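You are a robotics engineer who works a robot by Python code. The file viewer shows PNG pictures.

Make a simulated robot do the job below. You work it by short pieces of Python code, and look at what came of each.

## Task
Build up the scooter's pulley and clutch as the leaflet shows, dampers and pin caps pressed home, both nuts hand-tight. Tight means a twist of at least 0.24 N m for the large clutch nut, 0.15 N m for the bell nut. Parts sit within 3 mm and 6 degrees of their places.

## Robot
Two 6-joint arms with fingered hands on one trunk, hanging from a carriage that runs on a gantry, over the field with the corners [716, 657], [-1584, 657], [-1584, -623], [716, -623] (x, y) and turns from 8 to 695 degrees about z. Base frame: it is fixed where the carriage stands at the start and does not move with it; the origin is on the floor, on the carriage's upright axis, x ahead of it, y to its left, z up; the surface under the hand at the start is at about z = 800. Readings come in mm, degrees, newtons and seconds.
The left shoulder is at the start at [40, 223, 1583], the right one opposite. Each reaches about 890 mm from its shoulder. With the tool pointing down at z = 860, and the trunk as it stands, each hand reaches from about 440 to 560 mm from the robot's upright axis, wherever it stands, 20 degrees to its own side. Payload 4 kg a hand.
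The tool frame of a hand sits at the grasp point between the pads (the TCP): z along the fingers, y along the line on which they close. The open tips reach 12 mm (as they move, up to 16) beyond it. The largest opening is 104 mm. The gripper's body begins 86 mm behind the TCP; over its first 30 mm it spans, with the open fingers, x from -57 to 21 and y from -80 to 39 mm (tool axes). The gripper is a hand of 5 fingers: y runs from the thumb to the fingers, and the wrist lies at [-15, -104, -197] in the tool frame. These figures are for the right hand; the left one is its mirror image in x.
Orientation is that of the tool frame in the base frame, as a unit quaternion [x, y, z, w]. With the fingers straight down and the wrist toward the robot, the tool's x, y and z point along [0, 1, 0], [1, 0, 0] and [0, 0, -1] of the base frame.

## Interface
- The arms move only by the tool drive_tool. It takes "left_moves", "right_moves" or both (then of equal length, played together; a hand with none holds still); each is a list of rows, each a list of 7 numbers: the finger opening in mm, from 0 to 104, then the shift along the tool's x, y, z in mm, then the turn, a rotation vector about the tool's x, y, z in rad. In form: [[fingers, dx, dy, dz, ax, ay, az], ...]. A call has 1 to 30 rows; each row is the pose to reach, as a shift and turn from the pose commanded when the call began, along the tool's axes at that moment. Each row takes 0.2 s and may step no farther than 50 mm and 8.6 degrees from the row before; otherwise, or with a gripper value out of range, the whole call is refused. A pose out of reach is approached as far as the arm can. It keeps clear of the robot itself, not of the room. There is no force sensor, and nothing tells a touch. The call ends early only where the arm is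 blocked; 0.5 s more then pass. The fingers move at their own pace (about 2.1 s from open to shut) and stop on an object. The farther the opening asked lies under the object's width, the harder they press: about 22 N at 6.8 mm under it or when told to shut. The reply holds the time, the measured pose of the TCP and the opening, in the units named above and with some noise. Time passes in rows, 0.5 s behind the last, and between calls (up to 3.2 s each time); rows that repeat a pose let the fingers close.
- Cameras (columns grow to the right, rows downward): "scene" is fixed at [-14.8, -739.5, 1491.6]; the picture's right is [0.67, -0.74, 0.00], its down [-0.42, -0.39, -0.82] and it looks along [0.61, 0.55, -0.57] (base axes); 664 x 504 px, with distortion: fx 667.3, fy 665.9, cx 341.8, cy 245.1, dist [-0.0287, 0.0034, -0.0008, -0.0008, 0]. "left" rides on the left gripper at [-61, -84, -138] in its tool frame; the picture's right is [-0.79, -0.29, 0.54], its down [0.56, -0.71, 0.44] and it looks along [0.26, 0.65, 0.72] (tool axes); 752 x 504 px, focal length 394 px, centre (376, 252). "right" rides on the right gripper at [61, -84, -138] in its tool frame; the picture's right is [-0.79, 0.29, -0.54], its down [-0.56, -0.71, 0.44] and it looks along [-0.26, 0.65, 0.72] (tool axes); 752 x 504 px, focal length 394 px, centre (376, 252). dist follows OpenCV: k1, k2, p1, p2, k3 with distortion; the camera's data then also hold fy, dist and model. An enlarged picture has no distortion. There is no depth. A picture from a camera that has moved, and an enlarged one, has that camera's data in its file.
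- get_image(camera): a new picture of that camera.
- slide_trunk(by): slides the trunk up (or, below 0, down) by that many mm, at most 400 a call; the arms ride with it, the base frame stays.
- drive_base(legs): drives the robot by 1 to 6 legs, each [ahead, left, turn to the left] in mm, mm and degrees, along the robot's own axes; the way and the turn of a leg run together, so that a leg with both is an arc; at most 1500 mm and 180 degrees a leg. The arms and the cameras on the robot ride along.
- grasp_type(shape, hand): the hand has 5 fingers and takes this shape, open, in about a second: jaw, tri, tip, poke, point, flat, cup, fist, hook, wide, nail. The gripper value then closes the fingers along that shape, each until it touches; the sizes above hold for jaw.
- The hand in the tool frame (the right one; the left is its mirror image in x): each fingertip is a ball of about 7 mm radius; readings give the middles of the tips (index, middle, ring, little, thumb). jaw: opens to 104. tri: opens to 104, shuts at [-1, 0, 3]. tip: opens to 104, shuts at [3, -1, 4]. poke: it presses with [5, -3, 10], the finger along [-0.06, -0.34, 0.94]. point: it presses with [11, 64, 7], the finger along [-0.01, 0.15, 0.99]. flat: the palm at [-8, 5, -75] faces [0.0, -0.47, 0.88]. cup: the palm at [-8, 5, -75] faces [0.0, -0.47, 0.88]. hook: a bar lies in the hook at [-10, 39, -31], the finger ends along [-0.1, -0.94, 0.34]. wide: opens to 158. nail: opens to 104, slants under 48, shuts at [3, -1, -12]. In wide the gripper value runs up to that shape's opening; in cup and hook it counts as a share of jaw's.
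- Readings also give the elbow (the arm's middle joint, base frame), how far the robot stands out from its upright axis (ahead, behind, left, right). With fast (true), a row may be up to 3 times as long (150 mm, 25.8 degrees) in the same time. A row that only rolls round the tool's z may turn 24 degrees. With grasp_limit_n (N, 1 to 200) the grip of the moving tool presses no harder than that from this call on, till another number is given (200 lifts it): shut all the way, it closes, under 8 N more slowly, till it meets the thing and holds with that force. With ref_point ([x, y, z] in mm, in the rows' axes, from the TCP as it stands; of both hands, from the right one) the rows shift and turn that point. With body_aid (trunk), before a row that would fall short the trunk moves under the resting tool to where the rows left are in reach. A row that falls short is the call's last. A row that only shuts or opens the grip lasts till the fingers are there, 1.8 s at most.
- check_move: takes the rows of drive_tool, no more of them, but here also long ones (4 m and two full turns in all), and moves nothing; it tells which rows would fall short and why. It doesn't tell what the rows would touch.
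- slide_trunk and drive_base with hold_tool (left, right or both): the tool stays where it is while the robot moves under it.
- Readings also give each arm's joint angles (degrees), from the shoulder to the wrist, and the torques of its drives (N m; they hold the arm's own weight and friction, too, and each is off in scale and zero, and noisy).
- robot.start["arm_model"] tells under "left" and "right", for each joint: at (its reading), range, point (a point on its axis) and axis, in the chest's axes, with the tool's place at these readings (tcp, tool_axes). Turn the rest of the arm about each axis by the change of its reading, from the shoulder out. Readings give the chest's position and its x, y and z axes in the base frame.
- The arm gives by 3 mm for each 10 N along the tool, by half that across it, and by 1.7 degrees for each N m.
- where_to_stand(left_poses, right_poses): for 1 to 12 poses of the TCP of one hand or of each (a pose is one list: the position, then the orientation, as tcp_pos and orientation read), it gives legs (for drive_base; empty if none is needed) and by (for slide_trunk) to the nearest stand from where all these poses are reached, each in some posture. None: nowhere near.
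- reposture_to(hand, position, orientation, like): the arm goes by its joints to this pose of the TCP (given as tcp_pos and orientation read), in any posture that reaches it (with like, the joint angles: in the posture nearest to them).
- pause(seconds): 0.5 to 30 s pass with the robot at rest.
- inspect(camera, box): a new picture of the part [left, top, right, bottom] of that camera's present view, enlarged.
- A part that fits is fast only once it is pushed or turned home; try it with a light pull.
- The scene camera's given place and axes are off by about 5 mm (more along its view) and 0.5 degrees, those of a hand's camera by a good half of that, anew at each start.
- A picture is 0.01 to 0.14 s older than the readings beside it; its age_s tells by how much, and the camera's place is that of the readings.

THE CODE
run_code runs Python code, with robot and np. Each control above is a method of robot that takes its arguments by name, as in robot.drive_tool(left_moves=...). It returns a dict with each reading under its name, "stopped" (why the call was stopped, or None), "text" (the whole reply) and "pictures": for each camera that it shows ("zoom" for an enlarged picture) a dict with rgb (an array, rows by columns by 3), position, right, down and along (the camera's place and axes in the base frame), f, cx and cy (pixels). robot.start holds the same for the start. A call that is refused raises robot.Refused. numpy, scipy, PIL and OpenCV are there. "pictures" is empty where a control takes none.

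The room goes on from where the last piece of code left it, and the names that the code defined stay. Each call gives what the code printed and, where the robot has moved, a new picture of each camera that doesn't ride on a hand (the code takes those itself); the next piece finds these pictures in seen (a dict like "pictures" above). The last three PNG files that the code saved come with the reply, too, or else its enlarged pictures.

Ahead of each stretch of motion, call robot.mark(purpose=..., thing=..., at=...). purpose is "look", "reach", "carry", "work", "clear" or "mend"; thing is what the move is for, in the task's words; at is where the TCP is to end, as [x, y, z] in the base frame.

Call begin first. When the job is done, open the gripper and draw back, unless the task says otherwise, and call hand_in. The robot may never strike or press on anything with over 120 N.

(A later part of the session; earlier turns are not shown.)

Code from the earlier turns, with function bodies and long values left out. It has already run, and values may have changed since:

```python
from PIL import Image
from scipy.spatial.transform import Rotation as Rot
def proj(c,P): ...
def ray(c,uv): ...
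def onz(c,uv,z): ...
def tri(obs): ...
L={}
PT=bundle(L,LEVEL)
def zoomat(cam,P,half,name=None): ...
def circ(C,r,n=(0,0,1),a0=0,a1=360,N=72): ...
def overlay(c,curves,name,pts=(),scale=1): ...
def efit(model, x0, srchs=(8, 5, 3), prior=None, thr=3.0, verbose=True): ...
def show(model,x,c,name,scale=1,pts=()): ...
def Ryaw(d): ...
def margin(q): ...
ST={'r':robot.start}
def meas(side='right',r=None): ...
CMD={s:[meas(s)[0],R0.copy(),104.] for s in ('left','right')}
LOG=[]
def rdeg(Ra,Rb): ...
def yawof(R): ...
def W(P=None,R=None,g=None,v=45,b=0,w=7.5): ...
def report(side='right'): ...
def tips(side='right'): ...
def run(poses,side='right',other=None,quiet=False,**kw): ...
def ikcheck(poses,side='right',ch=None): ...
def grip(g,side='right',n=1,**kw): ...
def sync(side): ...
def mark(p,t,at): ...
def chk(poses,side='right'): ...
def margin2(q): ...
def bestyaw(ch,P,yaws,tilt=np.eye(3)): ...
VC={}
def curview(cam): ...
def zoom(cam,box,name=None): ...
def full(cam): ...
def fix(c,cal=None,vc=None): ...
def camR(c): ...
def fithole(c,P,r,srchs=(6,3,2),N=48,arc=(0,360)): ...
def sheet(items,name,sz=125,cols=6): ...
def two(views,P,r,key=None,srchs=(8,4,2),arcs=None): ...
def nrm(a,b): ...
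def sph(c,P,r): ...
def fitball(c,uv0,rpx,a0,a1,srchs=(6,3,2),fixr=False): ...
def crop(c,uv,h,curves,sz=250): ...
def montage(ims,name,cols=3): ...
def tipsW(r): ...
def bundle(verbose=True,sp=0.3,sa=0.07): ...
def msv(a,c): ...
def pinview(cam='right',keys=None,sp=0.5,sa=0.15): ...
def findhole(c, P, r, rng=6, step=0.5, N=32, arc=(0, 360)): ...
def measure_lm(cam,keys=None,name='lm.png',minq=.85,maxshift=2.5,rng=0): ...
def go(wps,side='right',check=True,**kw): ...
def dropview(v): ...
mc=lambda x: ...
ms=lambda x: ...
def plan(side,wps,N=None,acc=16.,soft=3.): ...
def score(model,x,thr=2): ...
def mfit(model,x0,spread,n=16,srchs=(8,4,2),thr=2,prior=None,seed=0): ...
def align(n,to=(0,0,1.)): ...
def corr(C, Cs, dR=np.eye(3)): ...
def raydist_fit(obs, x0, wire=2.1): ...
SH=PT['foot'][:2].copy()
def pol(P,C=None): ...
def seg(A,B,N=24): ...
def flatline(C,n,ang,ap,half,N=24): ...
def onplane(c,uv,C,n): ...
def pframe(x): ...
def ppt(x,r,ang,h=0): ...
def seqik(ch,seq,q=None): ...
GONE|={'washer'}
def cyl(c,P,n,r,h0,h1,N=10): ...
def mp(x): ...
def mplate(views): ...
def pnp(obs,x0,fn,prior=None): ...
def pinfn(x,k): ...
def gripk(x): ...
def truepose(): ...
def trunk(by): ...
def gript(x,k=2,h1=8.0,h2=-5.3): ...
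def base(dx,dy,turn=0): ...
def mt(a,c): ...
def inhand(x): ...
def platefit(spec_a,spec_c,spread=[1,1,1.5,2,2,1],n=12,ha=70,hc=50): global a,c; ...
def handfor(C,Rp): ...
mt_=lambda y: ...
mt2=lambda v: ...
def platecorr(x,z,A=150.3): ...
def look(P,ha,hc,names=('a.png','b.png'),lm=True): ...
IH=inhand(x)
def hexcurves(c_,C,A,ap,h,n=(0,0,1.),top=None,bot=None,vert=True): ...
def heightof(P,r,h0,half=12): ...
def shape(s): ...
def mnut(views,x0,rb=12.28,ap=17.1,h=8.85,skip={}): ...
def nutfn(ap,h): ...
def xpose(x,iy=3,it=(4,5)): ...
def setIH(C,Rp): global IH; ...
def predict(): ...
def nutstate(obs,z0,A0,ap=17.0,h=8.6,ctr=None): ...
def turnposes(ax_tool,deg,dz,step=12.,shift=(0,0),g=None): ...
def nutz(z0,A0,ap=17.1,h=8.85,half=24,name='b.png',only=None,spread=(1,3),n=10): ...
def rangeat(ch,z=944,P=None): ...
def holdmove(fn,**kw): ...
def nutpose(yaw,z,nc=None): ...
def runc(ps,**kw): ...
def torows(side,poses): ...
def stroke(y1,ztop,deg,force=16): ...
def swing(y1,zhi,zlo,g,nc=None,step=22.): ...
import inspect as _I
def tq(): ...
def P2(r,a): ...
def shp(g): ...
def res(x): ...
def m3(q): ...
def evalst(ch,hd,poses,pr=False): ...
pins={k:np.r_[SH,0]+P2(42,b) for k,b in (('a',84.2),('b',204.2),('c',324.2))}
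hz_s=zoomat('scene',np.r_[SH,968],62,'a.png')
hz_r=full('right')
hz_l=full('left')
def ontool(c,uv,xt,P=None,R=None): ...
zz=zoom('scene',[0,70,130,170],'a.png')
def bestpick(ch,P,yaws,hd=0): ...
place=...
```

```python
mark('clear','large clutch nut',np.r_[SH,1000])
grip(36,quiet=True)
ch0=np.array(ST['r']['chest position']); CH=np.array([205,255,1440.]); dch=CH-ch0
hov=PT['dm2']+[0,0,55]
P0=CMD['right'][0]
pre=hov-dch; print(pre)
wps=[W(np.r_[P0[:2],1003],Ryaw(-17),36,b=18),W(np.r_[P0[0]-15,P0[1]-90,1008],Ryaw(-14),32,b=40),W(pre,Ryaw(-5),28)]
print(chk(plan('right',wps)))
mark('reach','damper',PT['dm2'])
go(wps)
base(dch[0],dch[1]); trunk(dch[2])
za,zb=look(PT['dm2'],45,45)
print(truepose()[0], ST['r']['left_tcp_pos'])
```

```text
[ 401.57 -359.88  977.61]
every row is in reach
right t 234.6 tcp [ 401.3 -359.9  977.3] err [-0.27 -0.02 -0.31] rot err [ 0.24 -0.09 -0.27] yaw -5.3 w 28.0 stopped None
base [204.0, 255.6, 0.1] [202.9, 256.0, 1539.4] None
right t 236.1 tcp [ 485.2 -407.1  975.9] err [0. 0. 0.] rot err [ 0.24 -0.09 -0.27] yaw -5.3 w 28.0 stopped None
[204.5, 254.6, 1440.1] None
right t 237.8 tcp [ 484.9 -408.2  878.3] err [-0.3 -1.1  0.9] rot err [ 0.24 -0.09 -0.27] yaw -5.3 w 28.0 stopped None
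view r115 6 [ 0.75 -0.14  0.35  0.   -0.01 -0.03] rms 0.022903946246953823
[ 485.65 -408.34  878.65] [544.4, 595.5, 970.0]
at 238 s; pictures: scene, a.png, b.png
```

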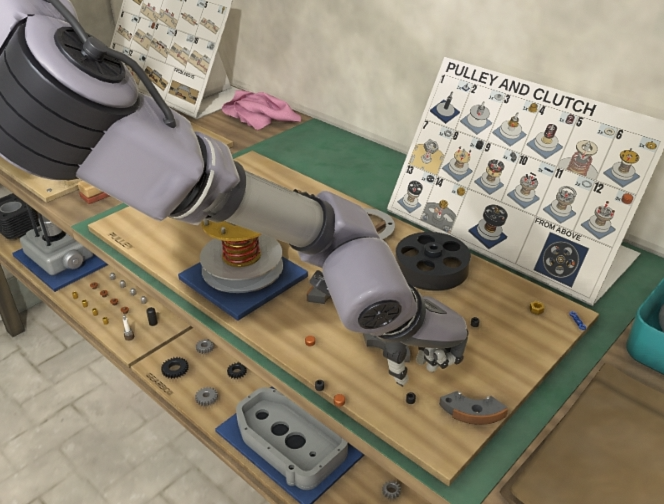

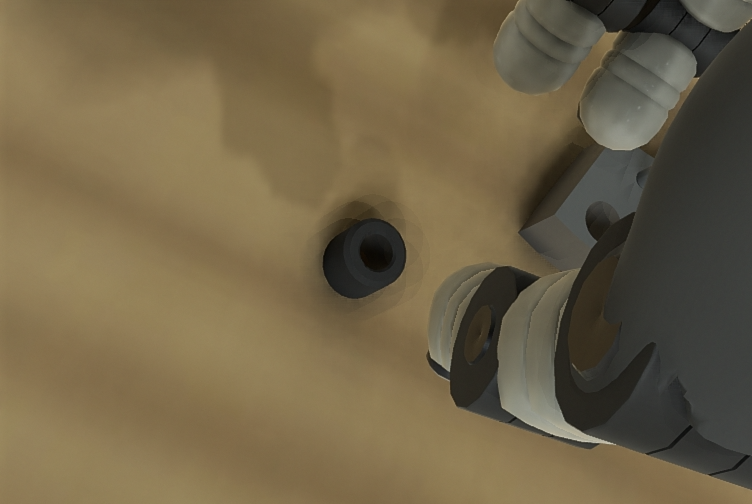

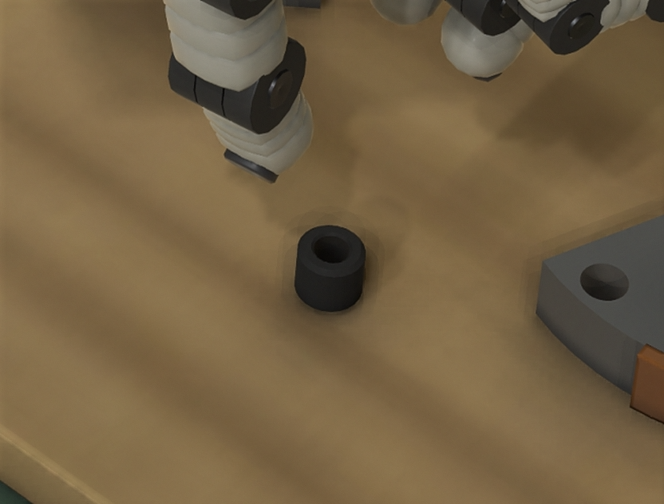

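```python
NCD=np.array([-1.4,1.7,0])
def topose(Ptrue,R=None):
    # commanded pose that brings the true TCP to Ptrue
    Pt,Rt=truepose(); return CMD['right'][0]+(np.asarray(Ptrue,float)-Pt)
R=Ryaw(-5); T=np.r_[PT['dm2'][:2],825.0]-R@NCD
Pc=topose(T); print(Pc,T)
go([W(Pc+[0,0,22],R,26,b=10),W(Pc,R,26,v=12)])
za,zb=look(PT['dm2'],28,28); print(truepose()[0]-T,tips()[[0,1,4]].tolist())
```

```text
[ 483.55 -403.4   823.75] [ 484.   -404.64  825.  ]
right t 239.5 tcp [ 483.1 -403.2  827.7] err [-0.45  0.2   3.95] rot err [ 0.4  -0.1  -0.11] yaw -5.1 w 26.4 stopped None
view r116 1 [ 0.14  0.48  0.2   0.01 -0.01  0.01] rms 0.010977130098776934
[-0.76  1.92  2.9 ] [[6.5, 19.6, 4.5], [-10.4, 20.7, 3.9], [1.0, -22.2, 3.2]]
at 239 s; pictures: scene, a.png, b.png
```

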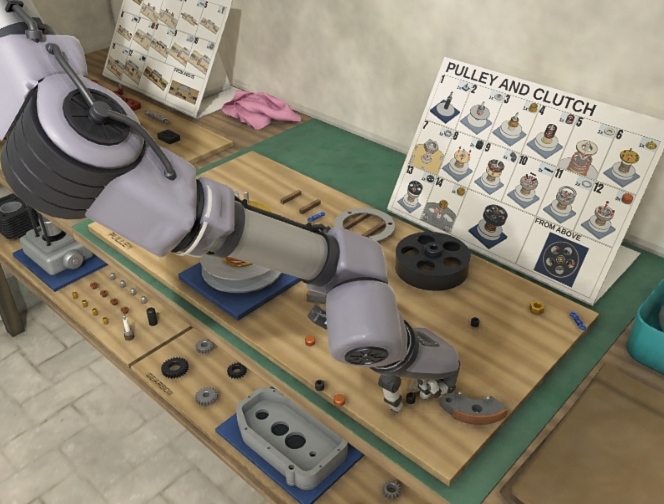

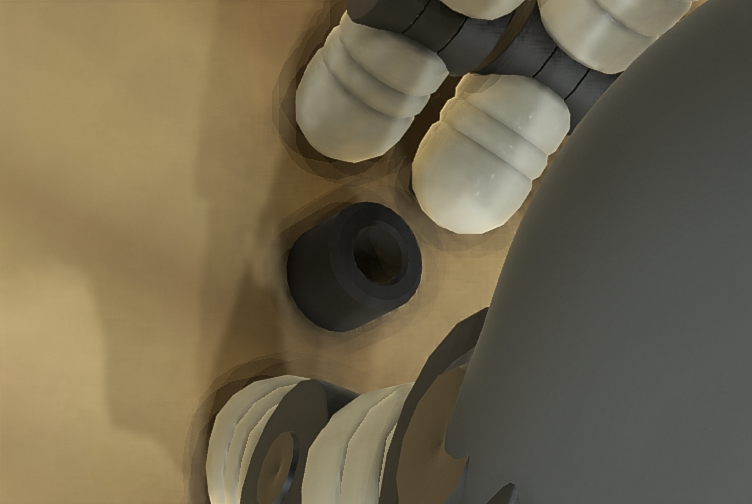

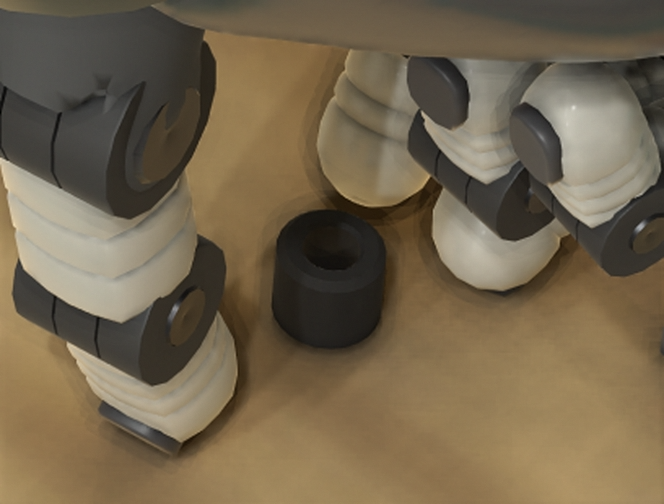

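```python
r=robot.get_image(camera='right'); print({k:r[k] for k in r if k.startswith('right_') or k=='chest position'})
print(LOG[-2]['right_joint torques'],LOG[-1]['right_joint torques'],LOG[-1]['right_joint angles'],LOG[-1]['chest position'],LOG[-1]['right_elbow'])
A,B=fix(za),fix(zb)
print('index',tri([(A,(348,108)),(B,(375,155))]),'middle',tri([(A,(470,177)),(B,(493,232))]))
print('damper top',tri([(A,(375,252)),(B,(332,247))]))
print(tipsW(ST['r'])[[0,1,4]])
```

```text
{}
[2.66, 14.87, 2.24, 1.24, -0.48, 0.73, 0.03] [1.37, 14.86, 2.31, 1.76, -0.61, 0.68, -0.07] [-20.0, 52.4, 0.0, 64.2, 94.0, -23.8, -43.6] [204.5, 254.4, 1440.2] [201.1, -241.8, 1233.1]
index (array([ 502.81, -399.69,  820.54]), [0.11095266163075224, 0.11095266163083507]) middle (array([ 501.76, -417.09,  821.71]), [0.18324432057285592, 0.18324432057280907])
damper top (array([ 485.73, -406.21,  823.9 ]), [0.09014662488101326, 0.09014662488101667])
[[ 503.21 -398.44  823.27]
 [ 502.8  -415.37  823.75]
 [ 461.08 -400.21  824.48]]
at 239 s; pictures: none, as the robot has not moved
```

```python
Pt,Rt=truepose()
for nm,uv,xt in (('thumbnail near',(178,456),-4),('thumbnail far',(100,418),5),('middle nail',(500,295),-10.4)):
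    q=ontool(zb,uv,xt,Pt,Rt); print(nm,q,Pt+Rt@q)
def mdamp(views):
    def m(x):
        C=np.array(x[:3]); n=np.array([0,0,1.]); o=[]
        for c_ in views:
            d=fix(c_)['position']-C; vb=np.degrees(np.arctan2(d[1],d[0]))
            o+=cyl(c_,C,n,x[4],-x[3]+1.5,-1.5,N=8)
            o.append((c_,circ(C-x[3]*n,x[4],a0=vb-75,a1=vb+75,N=24)))
            o.append((c_,circ(C,x[5],N=36)))
            o.append((c_,circ(C,x[6],a0=vb+120,a1=vb+240,N=16)))
        return o
    return m
m=mdamp([za,zb]); x=efit(m,[485.7,-406.2,824,10,6.1,3.2,5.6],srchs=(6,3,2),thr=1); show(m,x,za,'a.png',2); show(m,x,zb,'b.png',2)
```

```text
thumbnail near [ -4.   -21.69  18.96] [ 461.31 -404.64  808.89]
thumbnail far [  5.   -24.94  17.88] [ 458.87 -395.4   810.03]
middle nail [-10.4   25.39  23.14] [ 507.64 -415.17  804.72]
[ 485.44 -406.37  824.18    9.56    6.21    3.22    5.86] n 184 med 0.24
at 239 s; pictures: a.png, b.png
```

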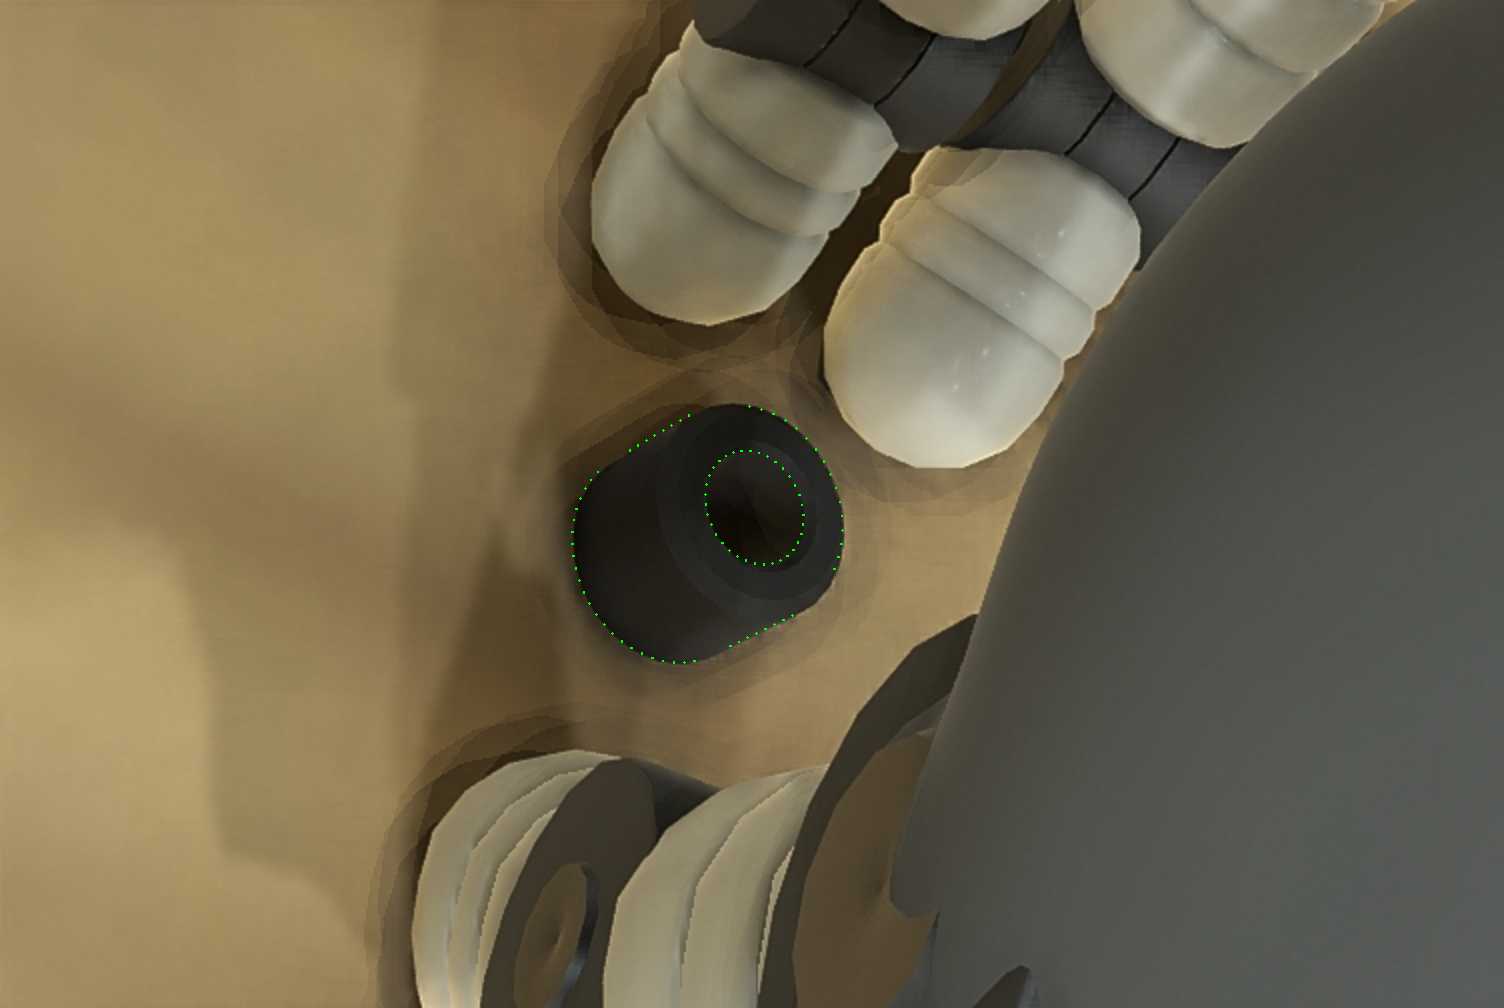

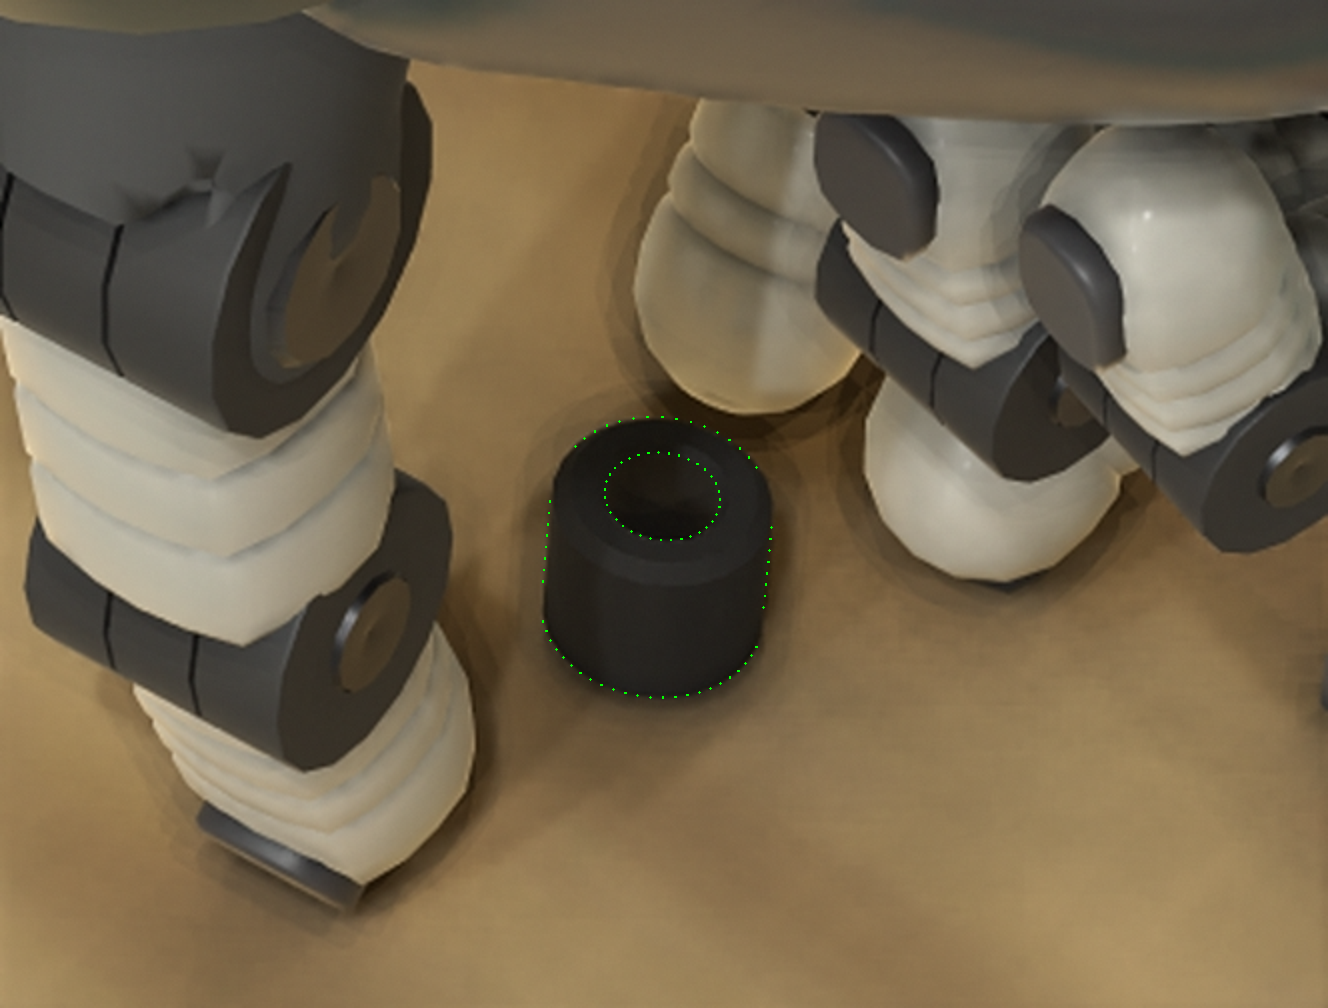

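```python
s0=robot.start; P_,R_=meas('right',s0); c_=s0['pictures']['right']
cf=hz_r; Ph_=np.array(LOG[-6]['right_tcp_pos'])
CPOS=R_.T@(np.array(c_['position'])-P_); CROT=R_.T@camR({**c_})
print(CPOS)
def campose(c=None):
    c=c or full('right'); R=camR(c)@CROT.T; return np.array(c['position'])-R@CPOS,R
for i in range(3): print(campose()[0])
print(meas()[0],CMD['right'][0])
print(robot.get_image(camera='right').keys())
```

```text
[  60.4  -84.7 -138.5]
[ 483.38 -404.    825.82]
[ 483.38 -404.    825.82]
[ 483.38 -404.    825.82]
[ 483.1 -403.2  827.7] [ 483.55 -403.4   823.75]
dict_keys(['stopped', 'text', 'taken', 'pictures'])
at 239 s; pictures: none, as the robot has not moved
```

```python
seenv={}
for k in L:
    for c_,uv in L[k]:
        if c_['name']=='right' and c_.get('view'): seenv.setdefault(c_['view'],c_)
print([ (k,list(v.keys())) for k,v in list(seenv.items())[:1]])
A_=[]
for v,c_ in seenv.items():
    P_,R_=meas('right',LOG[int(v[1:])-1]); A_.append(R_.T@(np.array(c_['position'])-P_))
A_=np.array(A_); print(len(A_),np.median(A_,0),A_.std(0))
CPOS=np.median(A_,0)
def truepose():
    P,R=campose(); q=VC.get(curview('right'))
    if q is None: return P,R
    return P+q[:3],Rot.from_rotvec(np.radians(q[3:])).as_matrix()@R
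print(truepose()[0],T, rdeg(campose()[1],meas()[1]))
```

```text
[('r0', ['position', 'right', 'down', 'along', 'f', 'cx', 'cy', 'age_s', 'rgb', 'name', 'view', '_g'])]
39 [  61.08  -83.66 -137.95] [13.42  6.76 55.66]
[ 482.42 -404.11  826.57] [ 484.   -404.64  825.  ] [-0.19  0.27 -0.08]
at 239 s; pictures: none, as the robot has not moved
```

```python
grip(0,grasp_limit_n=8); print(tips()[[0,1,4]].tolist())
za=zoomat('right',PT['dm2'],28); zb=zoomat('scene',PT['dm2'],28,'c.png'); print(campose()[0])
GONE.add('dm2')
mark('carry','damper',pins['b']+[0,0,941])
P0=CMD['right'][0]
go([W(P0+[0,0,20],None,0,v=8)])
Pt,Rt=campose(); Cg=Pt+Rt@np.array([-1.4,1.7,2.])
za,zb=look(Cg,24,24); print(tips()[[0,1,4]].tolist())
```

```text
right t 240.2 tcp [ 482.  -403.8  826.5] err [-1.55 -0.4   2.75] rot err [ 0.34  0.31 -0.11] yaw -5.1 w 12.8 stopped None
[[7.6, 11.8, 4.5], [-10.0, 12.7, 3.6], [1.7, -19.8, 3.9]]
[ 479.99 -404.18  826.37]
right t 241.8 tcp [ 484.2 -403.8  844.7] err [ 0.65 -0.4   0.95] rot err [ 0.15 -0.17 -0.19] yaw -5.2 w 0.1 stopped None
view r118 4 [ 0.64 -0.74 -0.08  0.05  0.06 -0.03] rms 0.02527563633134249
[[5.2, -0.3, 2.8], [-10.4, 6.0, 4.2], [-0.2, -13.0, 4.2]]
at 242 s; pictures: scene, c.png, a.png, b.png
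```

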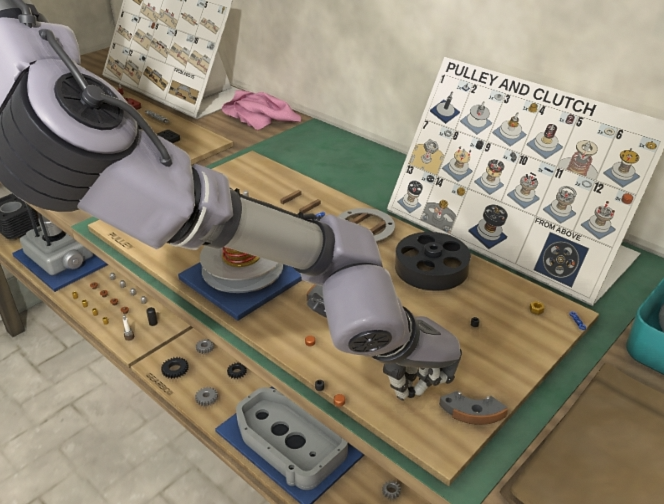

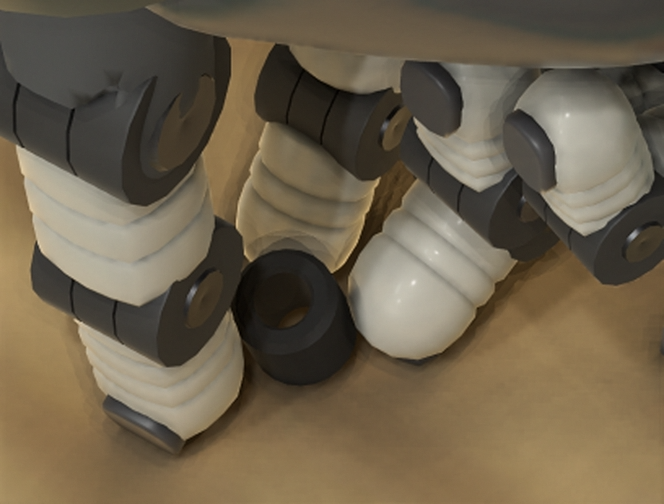

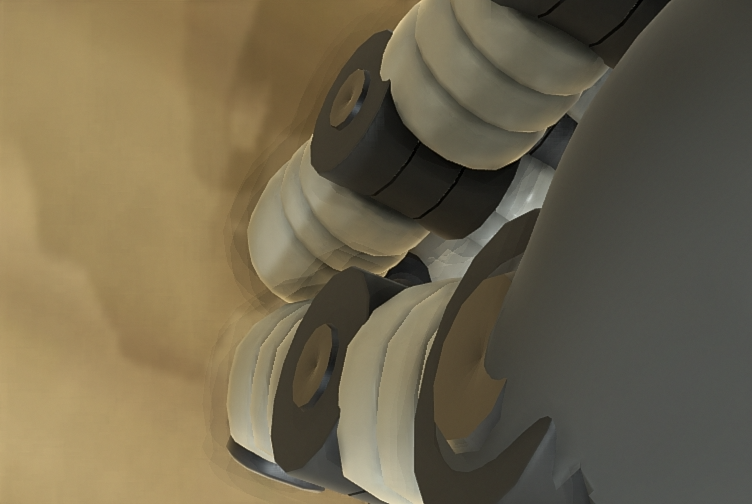

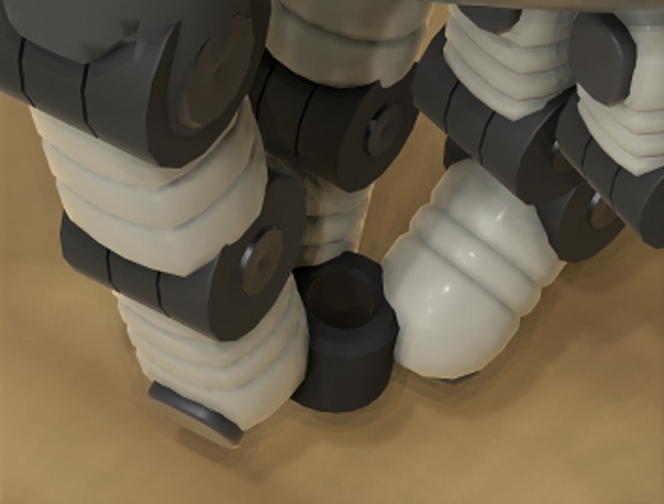

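```python
def bright(c,name,g=0.55,scale=1.6):
    im=(255*(c['rgb']/255.)**g).astype(np.uint8); Image.fromarray(im).resize((int(im.shape[1]*scale),int(im.shape[0]*scale)),Image.BICUBIC).save(name)
Pt,Rt=truepose(); Cg=Pt+Rt@np.array([-4,-2,3.])
zb=zoomat('scene',Cg,16); bright(zb,'b.png')
za=zoomat('right',Cg,14); bright(za,'a.png')
print(Pt)
```

```text
[ 483.2  -403.98  844.65]
at 242 s; pictures: b.png, a.png
```

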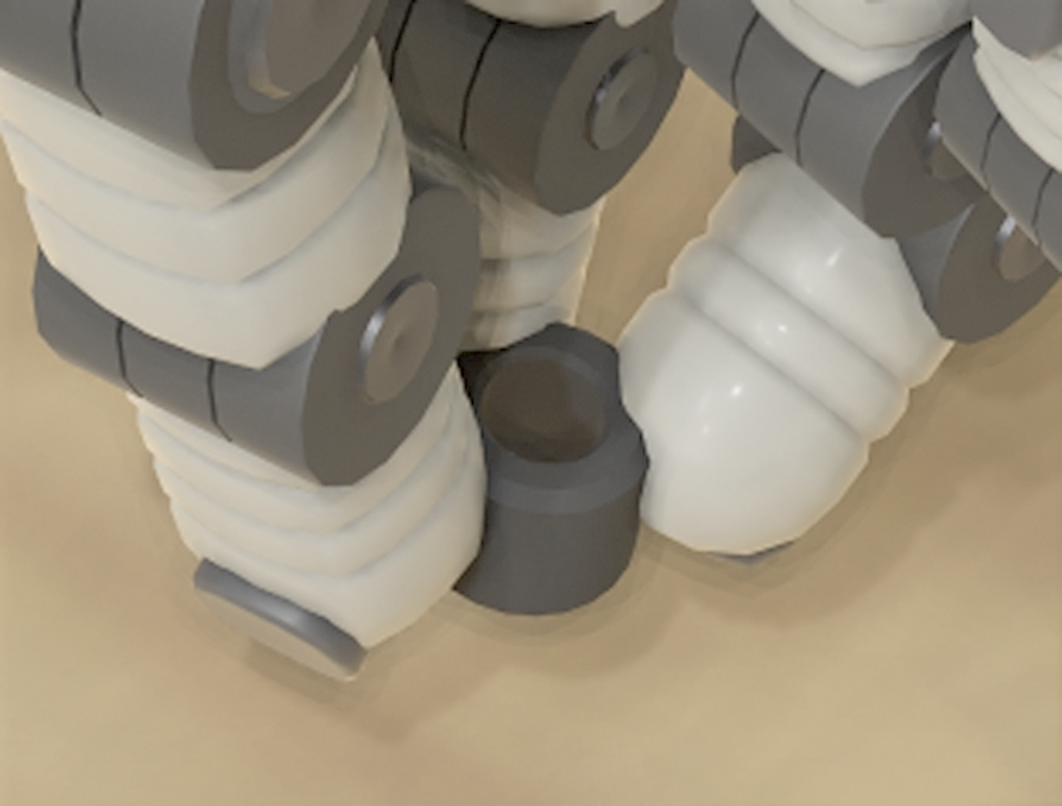

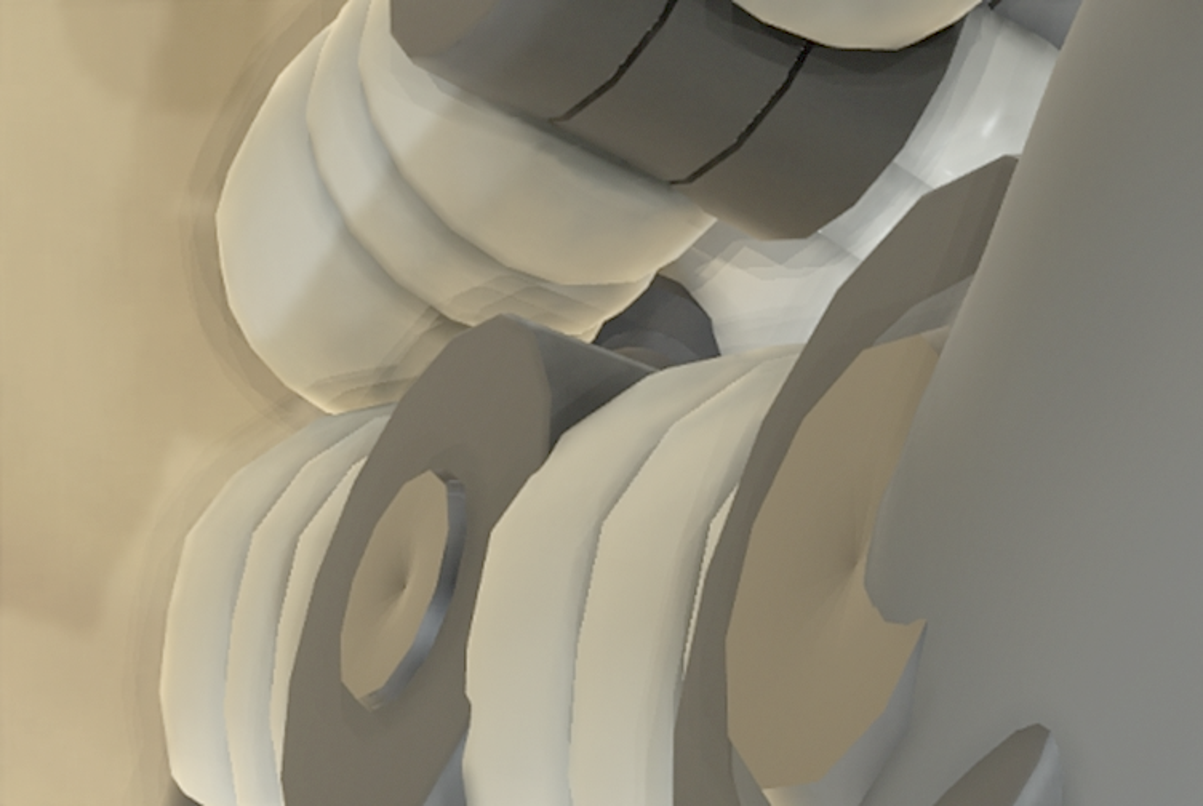

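```python
def mdm(views,g=(5.2,1.0,3.9,3.2,.7,10.4)):
    # views: (cam, dict of arcs relative to the viewing bearing)
    def m(x):
        C=np.array(x[:3]); n=nrm(x[3],x[4]); o=[]; gg=x[5:] if len(x)>5 else g
        for c_,d in views:
            v=fix(c_)['position']-C; vb=np.degrees(np.arctan2(v[1],v[0]))
            def ar(key,r,h):
                for a0,a1 in d.get(key,()): o.append((c_,circ(C-h*n,r,n,a0=vb+a0,a1=vb+a1,N=max(6,int((a1-a0)/8)))))
            ar('top',gg[0],0); ar('ch',6.2,gg[1]); ar('in',gg[2],0); ar('bore',gg[3],gg[4]); ar('bot',6.2,gg[5])
            cy=cyl(c_,C,n,6.2,-d.get('h1',9.5),-d.get('h0',2),N=8)
            for s_ in d.get('side',()): o.append(cy[s_])
        return o
    return m
FULL=dict(top=[(-70,70),(140,220)],ch=[(-70,70)],bore=[(120,240)],bot=[(-70,70)],side=(0,1)); FULL['in']=[(-60,60)]
z3=zoomat('scene',PT['dm3']-[0,0,4],16)
m=mdm([(z3,FULL)]); x=efit(m,[421.5,-302.2,824.7,0,0,5.2,1,3.9,3.2,.7,10.4],srchs=(5,3,2),thr=.4,prior=[2,2,.05,.01,.01,1,1,1,1,1,2]); 
def showb(m,x,c,name,g=.55,scale=2):
    d=dict(c); d['rgb']=(255*(c['rgb']/255.)**g).astype(np.uint8); overlay(d,[P for cc,P in m(x) if cc is c],name,scale=scale)
showb(m,x,z3,'a.png',scale=1.6); DG=x[5:]
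d=dict(top=[(-40,60)],ch=[(-30,60)],bore=[(120,240)],bot=[(-40,70)],side=(0,),h0=5); d['in']=[(-60,60)]
m=mdm([(zb,d)],DG); C0=onz(fix(zb),(543/1.6,400/1.6),843.)
x=mfit(m,np.r_[C0,0,0],[.3,.3,.01,8,8],n=24,srchs=(6,3,2),thr=.4,prior=[2,2,.05,30,30]); showb(m,x,zb,'b.png',scale=1.6); print(Rt.T@(x[:3]-Pt))
```

```text
[ 421.38 -302.33  824.7    -0.     -0.      5.31    0.92    3.68    3.25    0.59   10.12] n 118 med 0.2
  score 0.78 [ 479.64 -409.51  842.99   -3.32   -7.1 ]
  score 0.78 [ 479.64 -409.52  843.     -3.31   -7.15]
  score 0.78 [ 479.64 -409.52  843.     -3.43   -7.1 ]
[-5.83 -3.05  1.65]
at 242 s; pictures: a.png, b.png
```

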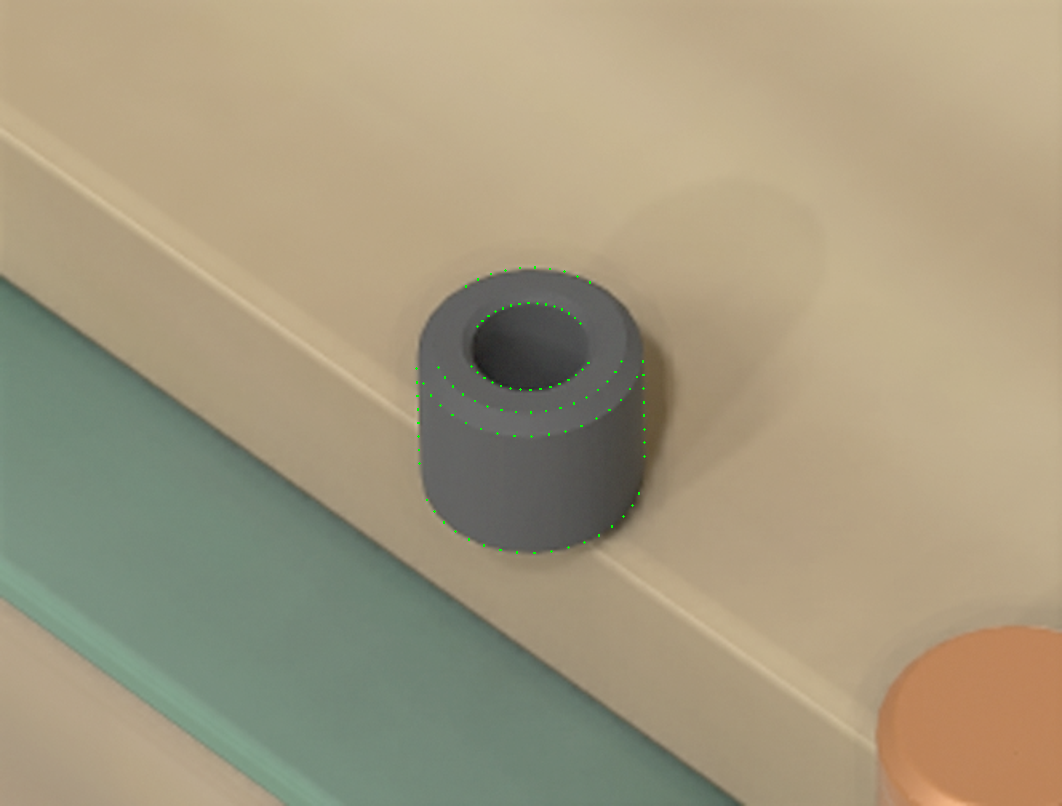

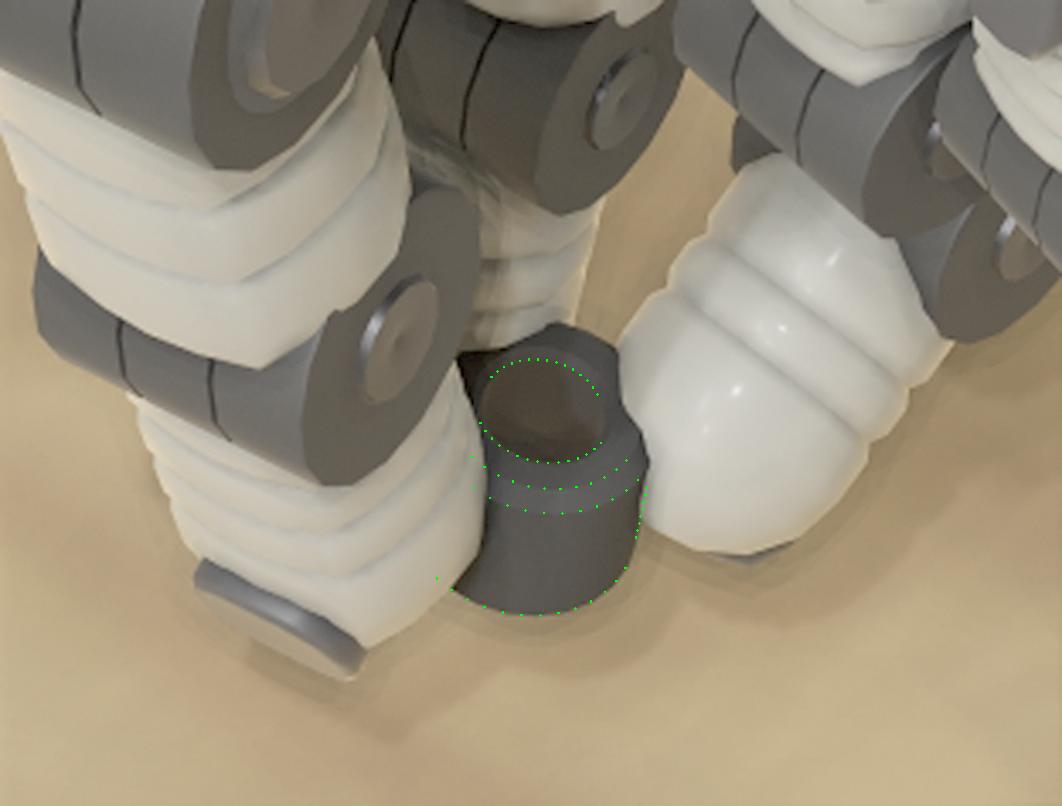

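```python
xd=x.copy(); n=nrm(x[3],x[4]); rs=ray(fix(zb),proj(fix(zb),x[:3]))
ims=[]
for dl in (-1.5,0,1.5):
    C=x[:3]+rs*dl; d_=dict(za); d_['rgb']=(255*(za['rgb']/255.)**.45).astype(np.uint8)
    overlay(d_,[circ(C,DG[0],n,N=90),circ(C,DG[2],n,N=60),circ(C-DG[4]*n,DG[3],n,N=40)],'t.png',scale=4)
    ims.append(Image.open('t.png').crop((1350,600,1950,1100)))
S_=Image.new('RGB',(1800,500))
for i,im in enumerate(ims): S_.paste(im,(600*i,0))
S_.save('a.png')
```

```text
at 242 s; pictures: a.png
```

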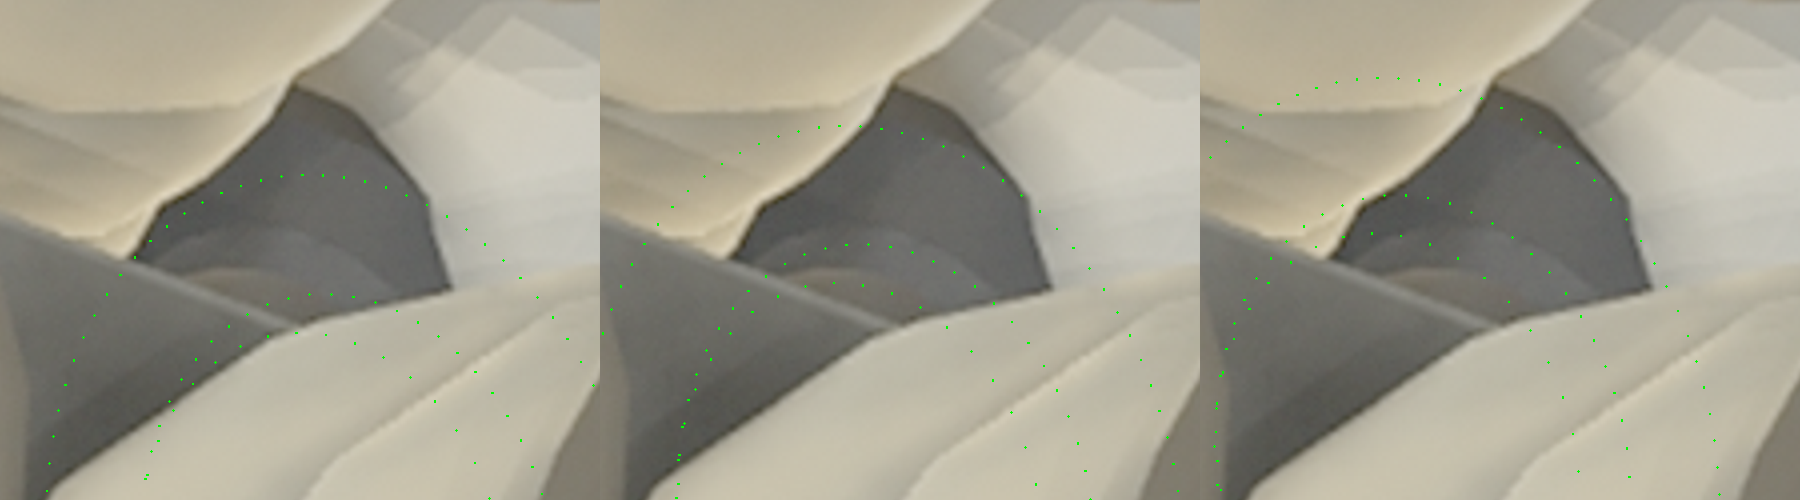

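```python
setIH(x[:3]+rs*.47,align((0,0,1.),n)); print(IH[0],predict())
def upright(yaw):
    # hand rotation with about this yaw that makes the held part's axis vertical
    R=Ryaw(yaw); nn=R@IH[1][:,2]; return align(nn,np.array([0,0,1.]))@R
def handat(C,R): return np.asarray(C,float)-R@IH[0]
R=upright(10); H1=handat(pins['c']+[0,0,957],R); print(H1,rdeg(R,Ryaw(10)))
P0=CMD['right'][0]
wps=[W(P0+[10,20,70],None,0,b=40),W(np.r_[H1[0]+5,H1[1]-110,985],R,0,b=50),W(H1+[0,0,22],R,0,b=14),W(H1,R,0,v=15)]
print(ikcheck(plan('right',wps)))
go(wps)
Cg=predict()[0]; za,zb=look(Cg-[0,0,8],30,24); print(predict(),tips()[[0,1,4]].tolist())
```

```text
[-5.63 -2.8   1.99] (array([ 479.91, -409.33,  842.65]), np.float64(-5.852086498563087e-14), np.float64(-3.3246378259398957), np.float64(-7.103563827560853))
[546.16 -62.64 958.13] [-7.64  1.34 -0.  ]
([39, 34, 24, 17, 14, 13, 18, 24, 19, 16, 14, 15, 17, 17, 18], array([-23.63,  12.01,   0.  , 126.41,   6.52, -67.39,  -4.71]))
right t 245.4 tcp [545.7 -63.6 960.6] err [-0.46 -0.96  2.47] rot err [ 0.29 -0.12 -0.08] yaw 9.8 w 0.1 stopped None
view r119 7 [-0.93  0.77 -0.29 -0.03  0.1  -0.09] rms 0.029008879444383205
(array([544.78, -69.31, 958.98]), np.float64(14.953421635035077), np.float64(-0.14040672071031624), np.float64(-0.20000668752402534)) [[5.2, -0.3, 2.8], [-10.4, 5.1, 3.6], [2.1, -11.6, 3.0]]
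at 245 s; pictures: scene, a.png, b.png
```

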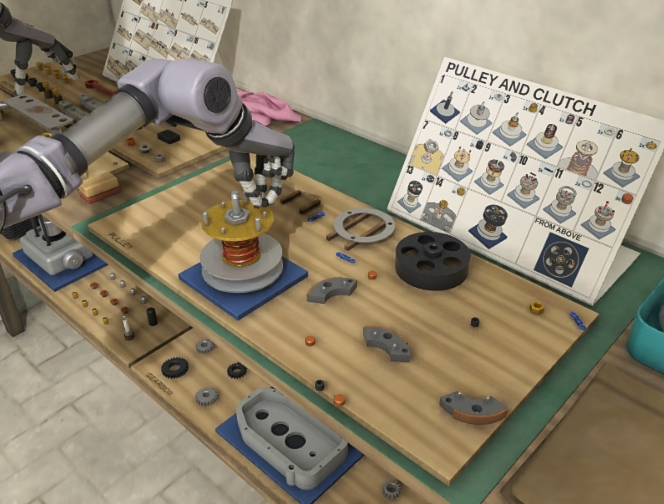

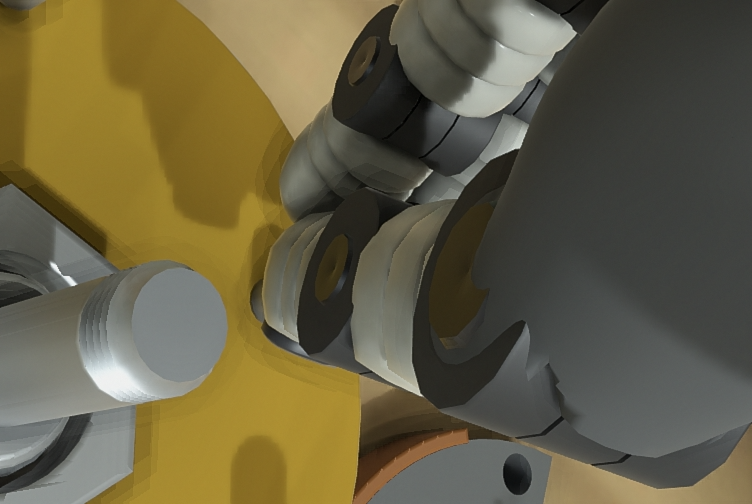

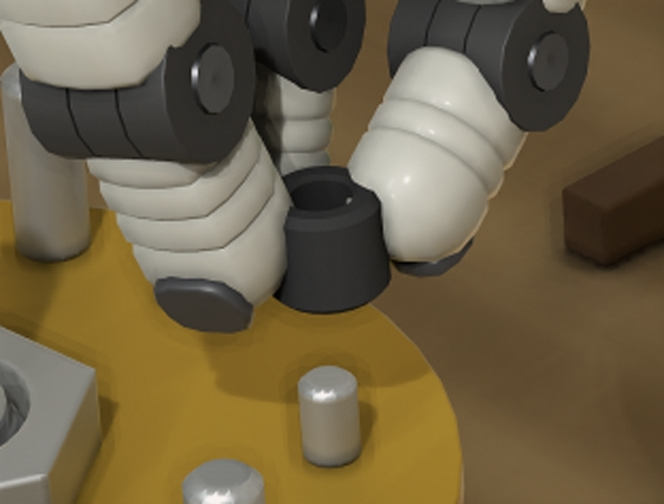

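```python
def fitpin(c_,P,r=3.,h=(1,7),z=929.6,name=None):
    def m(x):
        C=np.array([x[0],x[1],z]); v=fix(c_)['position']-C; vb=np.degrees(np.arctan2(v[1],v[0]))
        return cyl(c_,C,np.array([0,0,1.]),r,h[0],h[1],N=10)+[(c_,circ(C+[0,0,.3],r,a0=vb-60,a1=vb+60,N=14))]
    x=efit(m,P[:2],srchs=(8,4,2),thr=1)
    if name: showb(m,x,c_,name,scale=1.6)
    return x
Cg=predict()[0]
zb=zoomat('scene',Cg-[0,0,13],20)
print('pin',fitpin(zb,pins['c'],name='a.png'),pins['c'])
d=dict(top=[(-20,50)],ch=[(-30,50)],bore=[(140,220)],bot=[(-50,70)],side=(0,),h0=6); d['in']=[(-40,40)]
m=mdm([(zb,d)],DG)
x=mfit(m,np.r_[Cg,0,0],[.6,.6,.01,5,5],n=24,srchs=(6,3,2),thr=.4,prior=[2,2,.05,30,30]); showb(m,x,zb,'b.png',scale=1.6); Pt,Rt=truepose(); print(Rt.T@(x[:3]-Pt),IH[0])
```

```text
[543.99 -69.91] n 34 med 0.23
pin [543.99 -69.91] [544.34 -68.88   0.  ]
  score 0.77 [544.66 -70.2  958.97  -0.41   1.58]
  score 0.77 [544.64 -70.22 958.99  -0.36   1.49]
  score 0.76 [544.64 -70.21 958.98  -0.41   1.67]
[-6.48 -3.07  2.12] [-5.63 -2.8   1.99]
at 245 s; pictures: a.png, b.png
```

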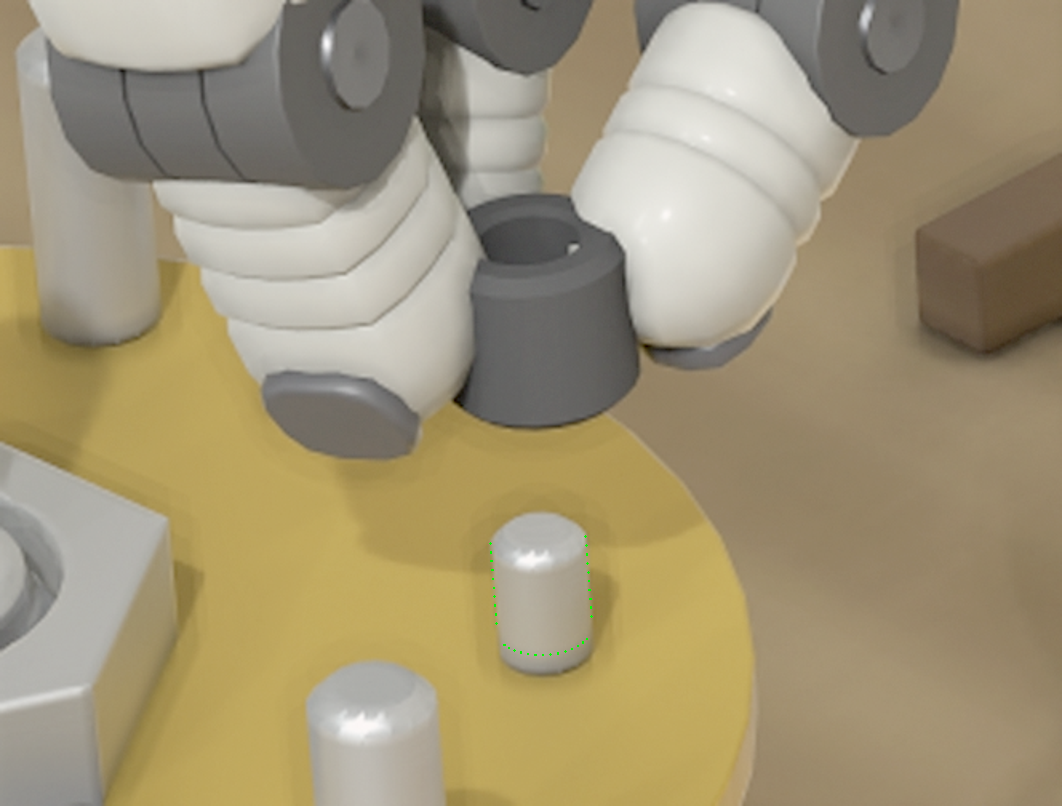

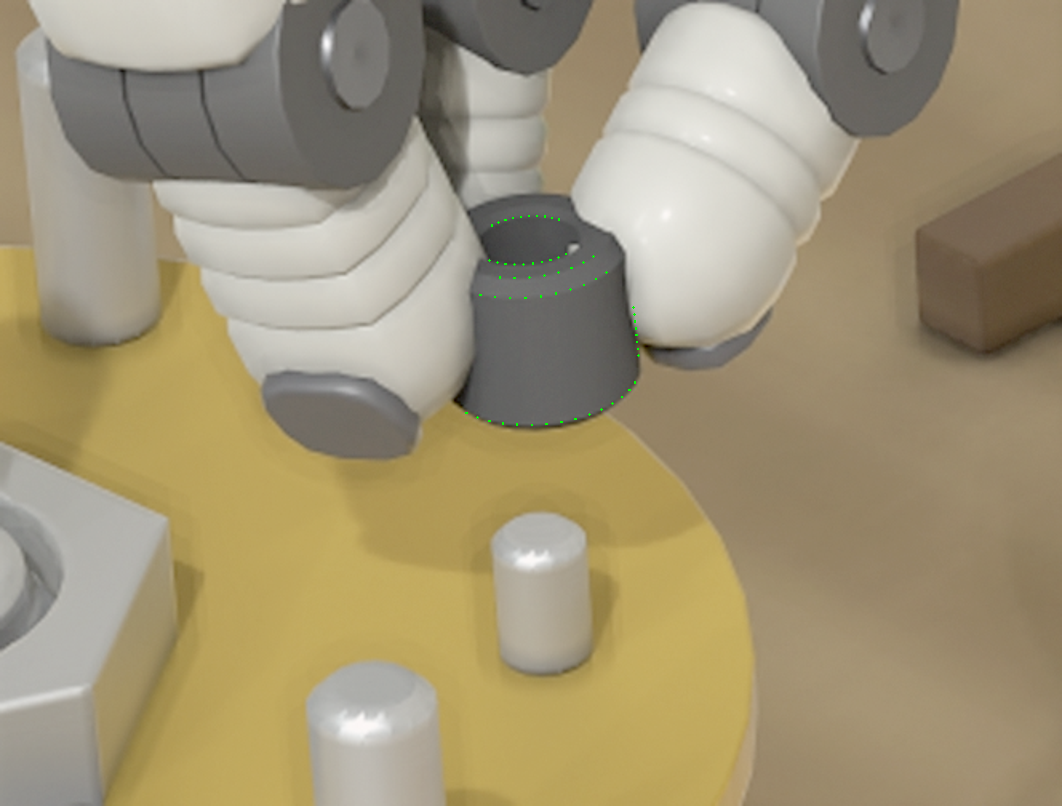

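```python
zp=zoomat('scene',np.r_[SH,935],45); zr=zoomat('right',np.r_[SH,935],60)
bright(zp,'a.png',g=.8); bright(zr,'b.png',g=.8)
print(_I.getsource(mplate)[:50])
m=mplate([(zp,dict(tall=(1,2),small=(1,2),top=[(150,200),(290,330)],bot=[(200,280)]))])
x=efit(m,[510.28,-44.31,929.6,0,0,29.2],srchs=(6,3,2),thr=1,prior=[.5,.5,1,.3,.3,3]); showb(m,x,zp,'c.png',g=.8,scale=1.6)
print(onz(fix(zb),(539/1.6,533/1.6),938.9))
```

```text
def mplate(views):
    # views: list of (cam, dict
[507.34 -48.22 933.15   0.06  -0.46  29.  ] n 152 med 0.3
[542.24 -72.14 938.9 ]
at 245 s; pictures: a.png, b.png, c.png
```

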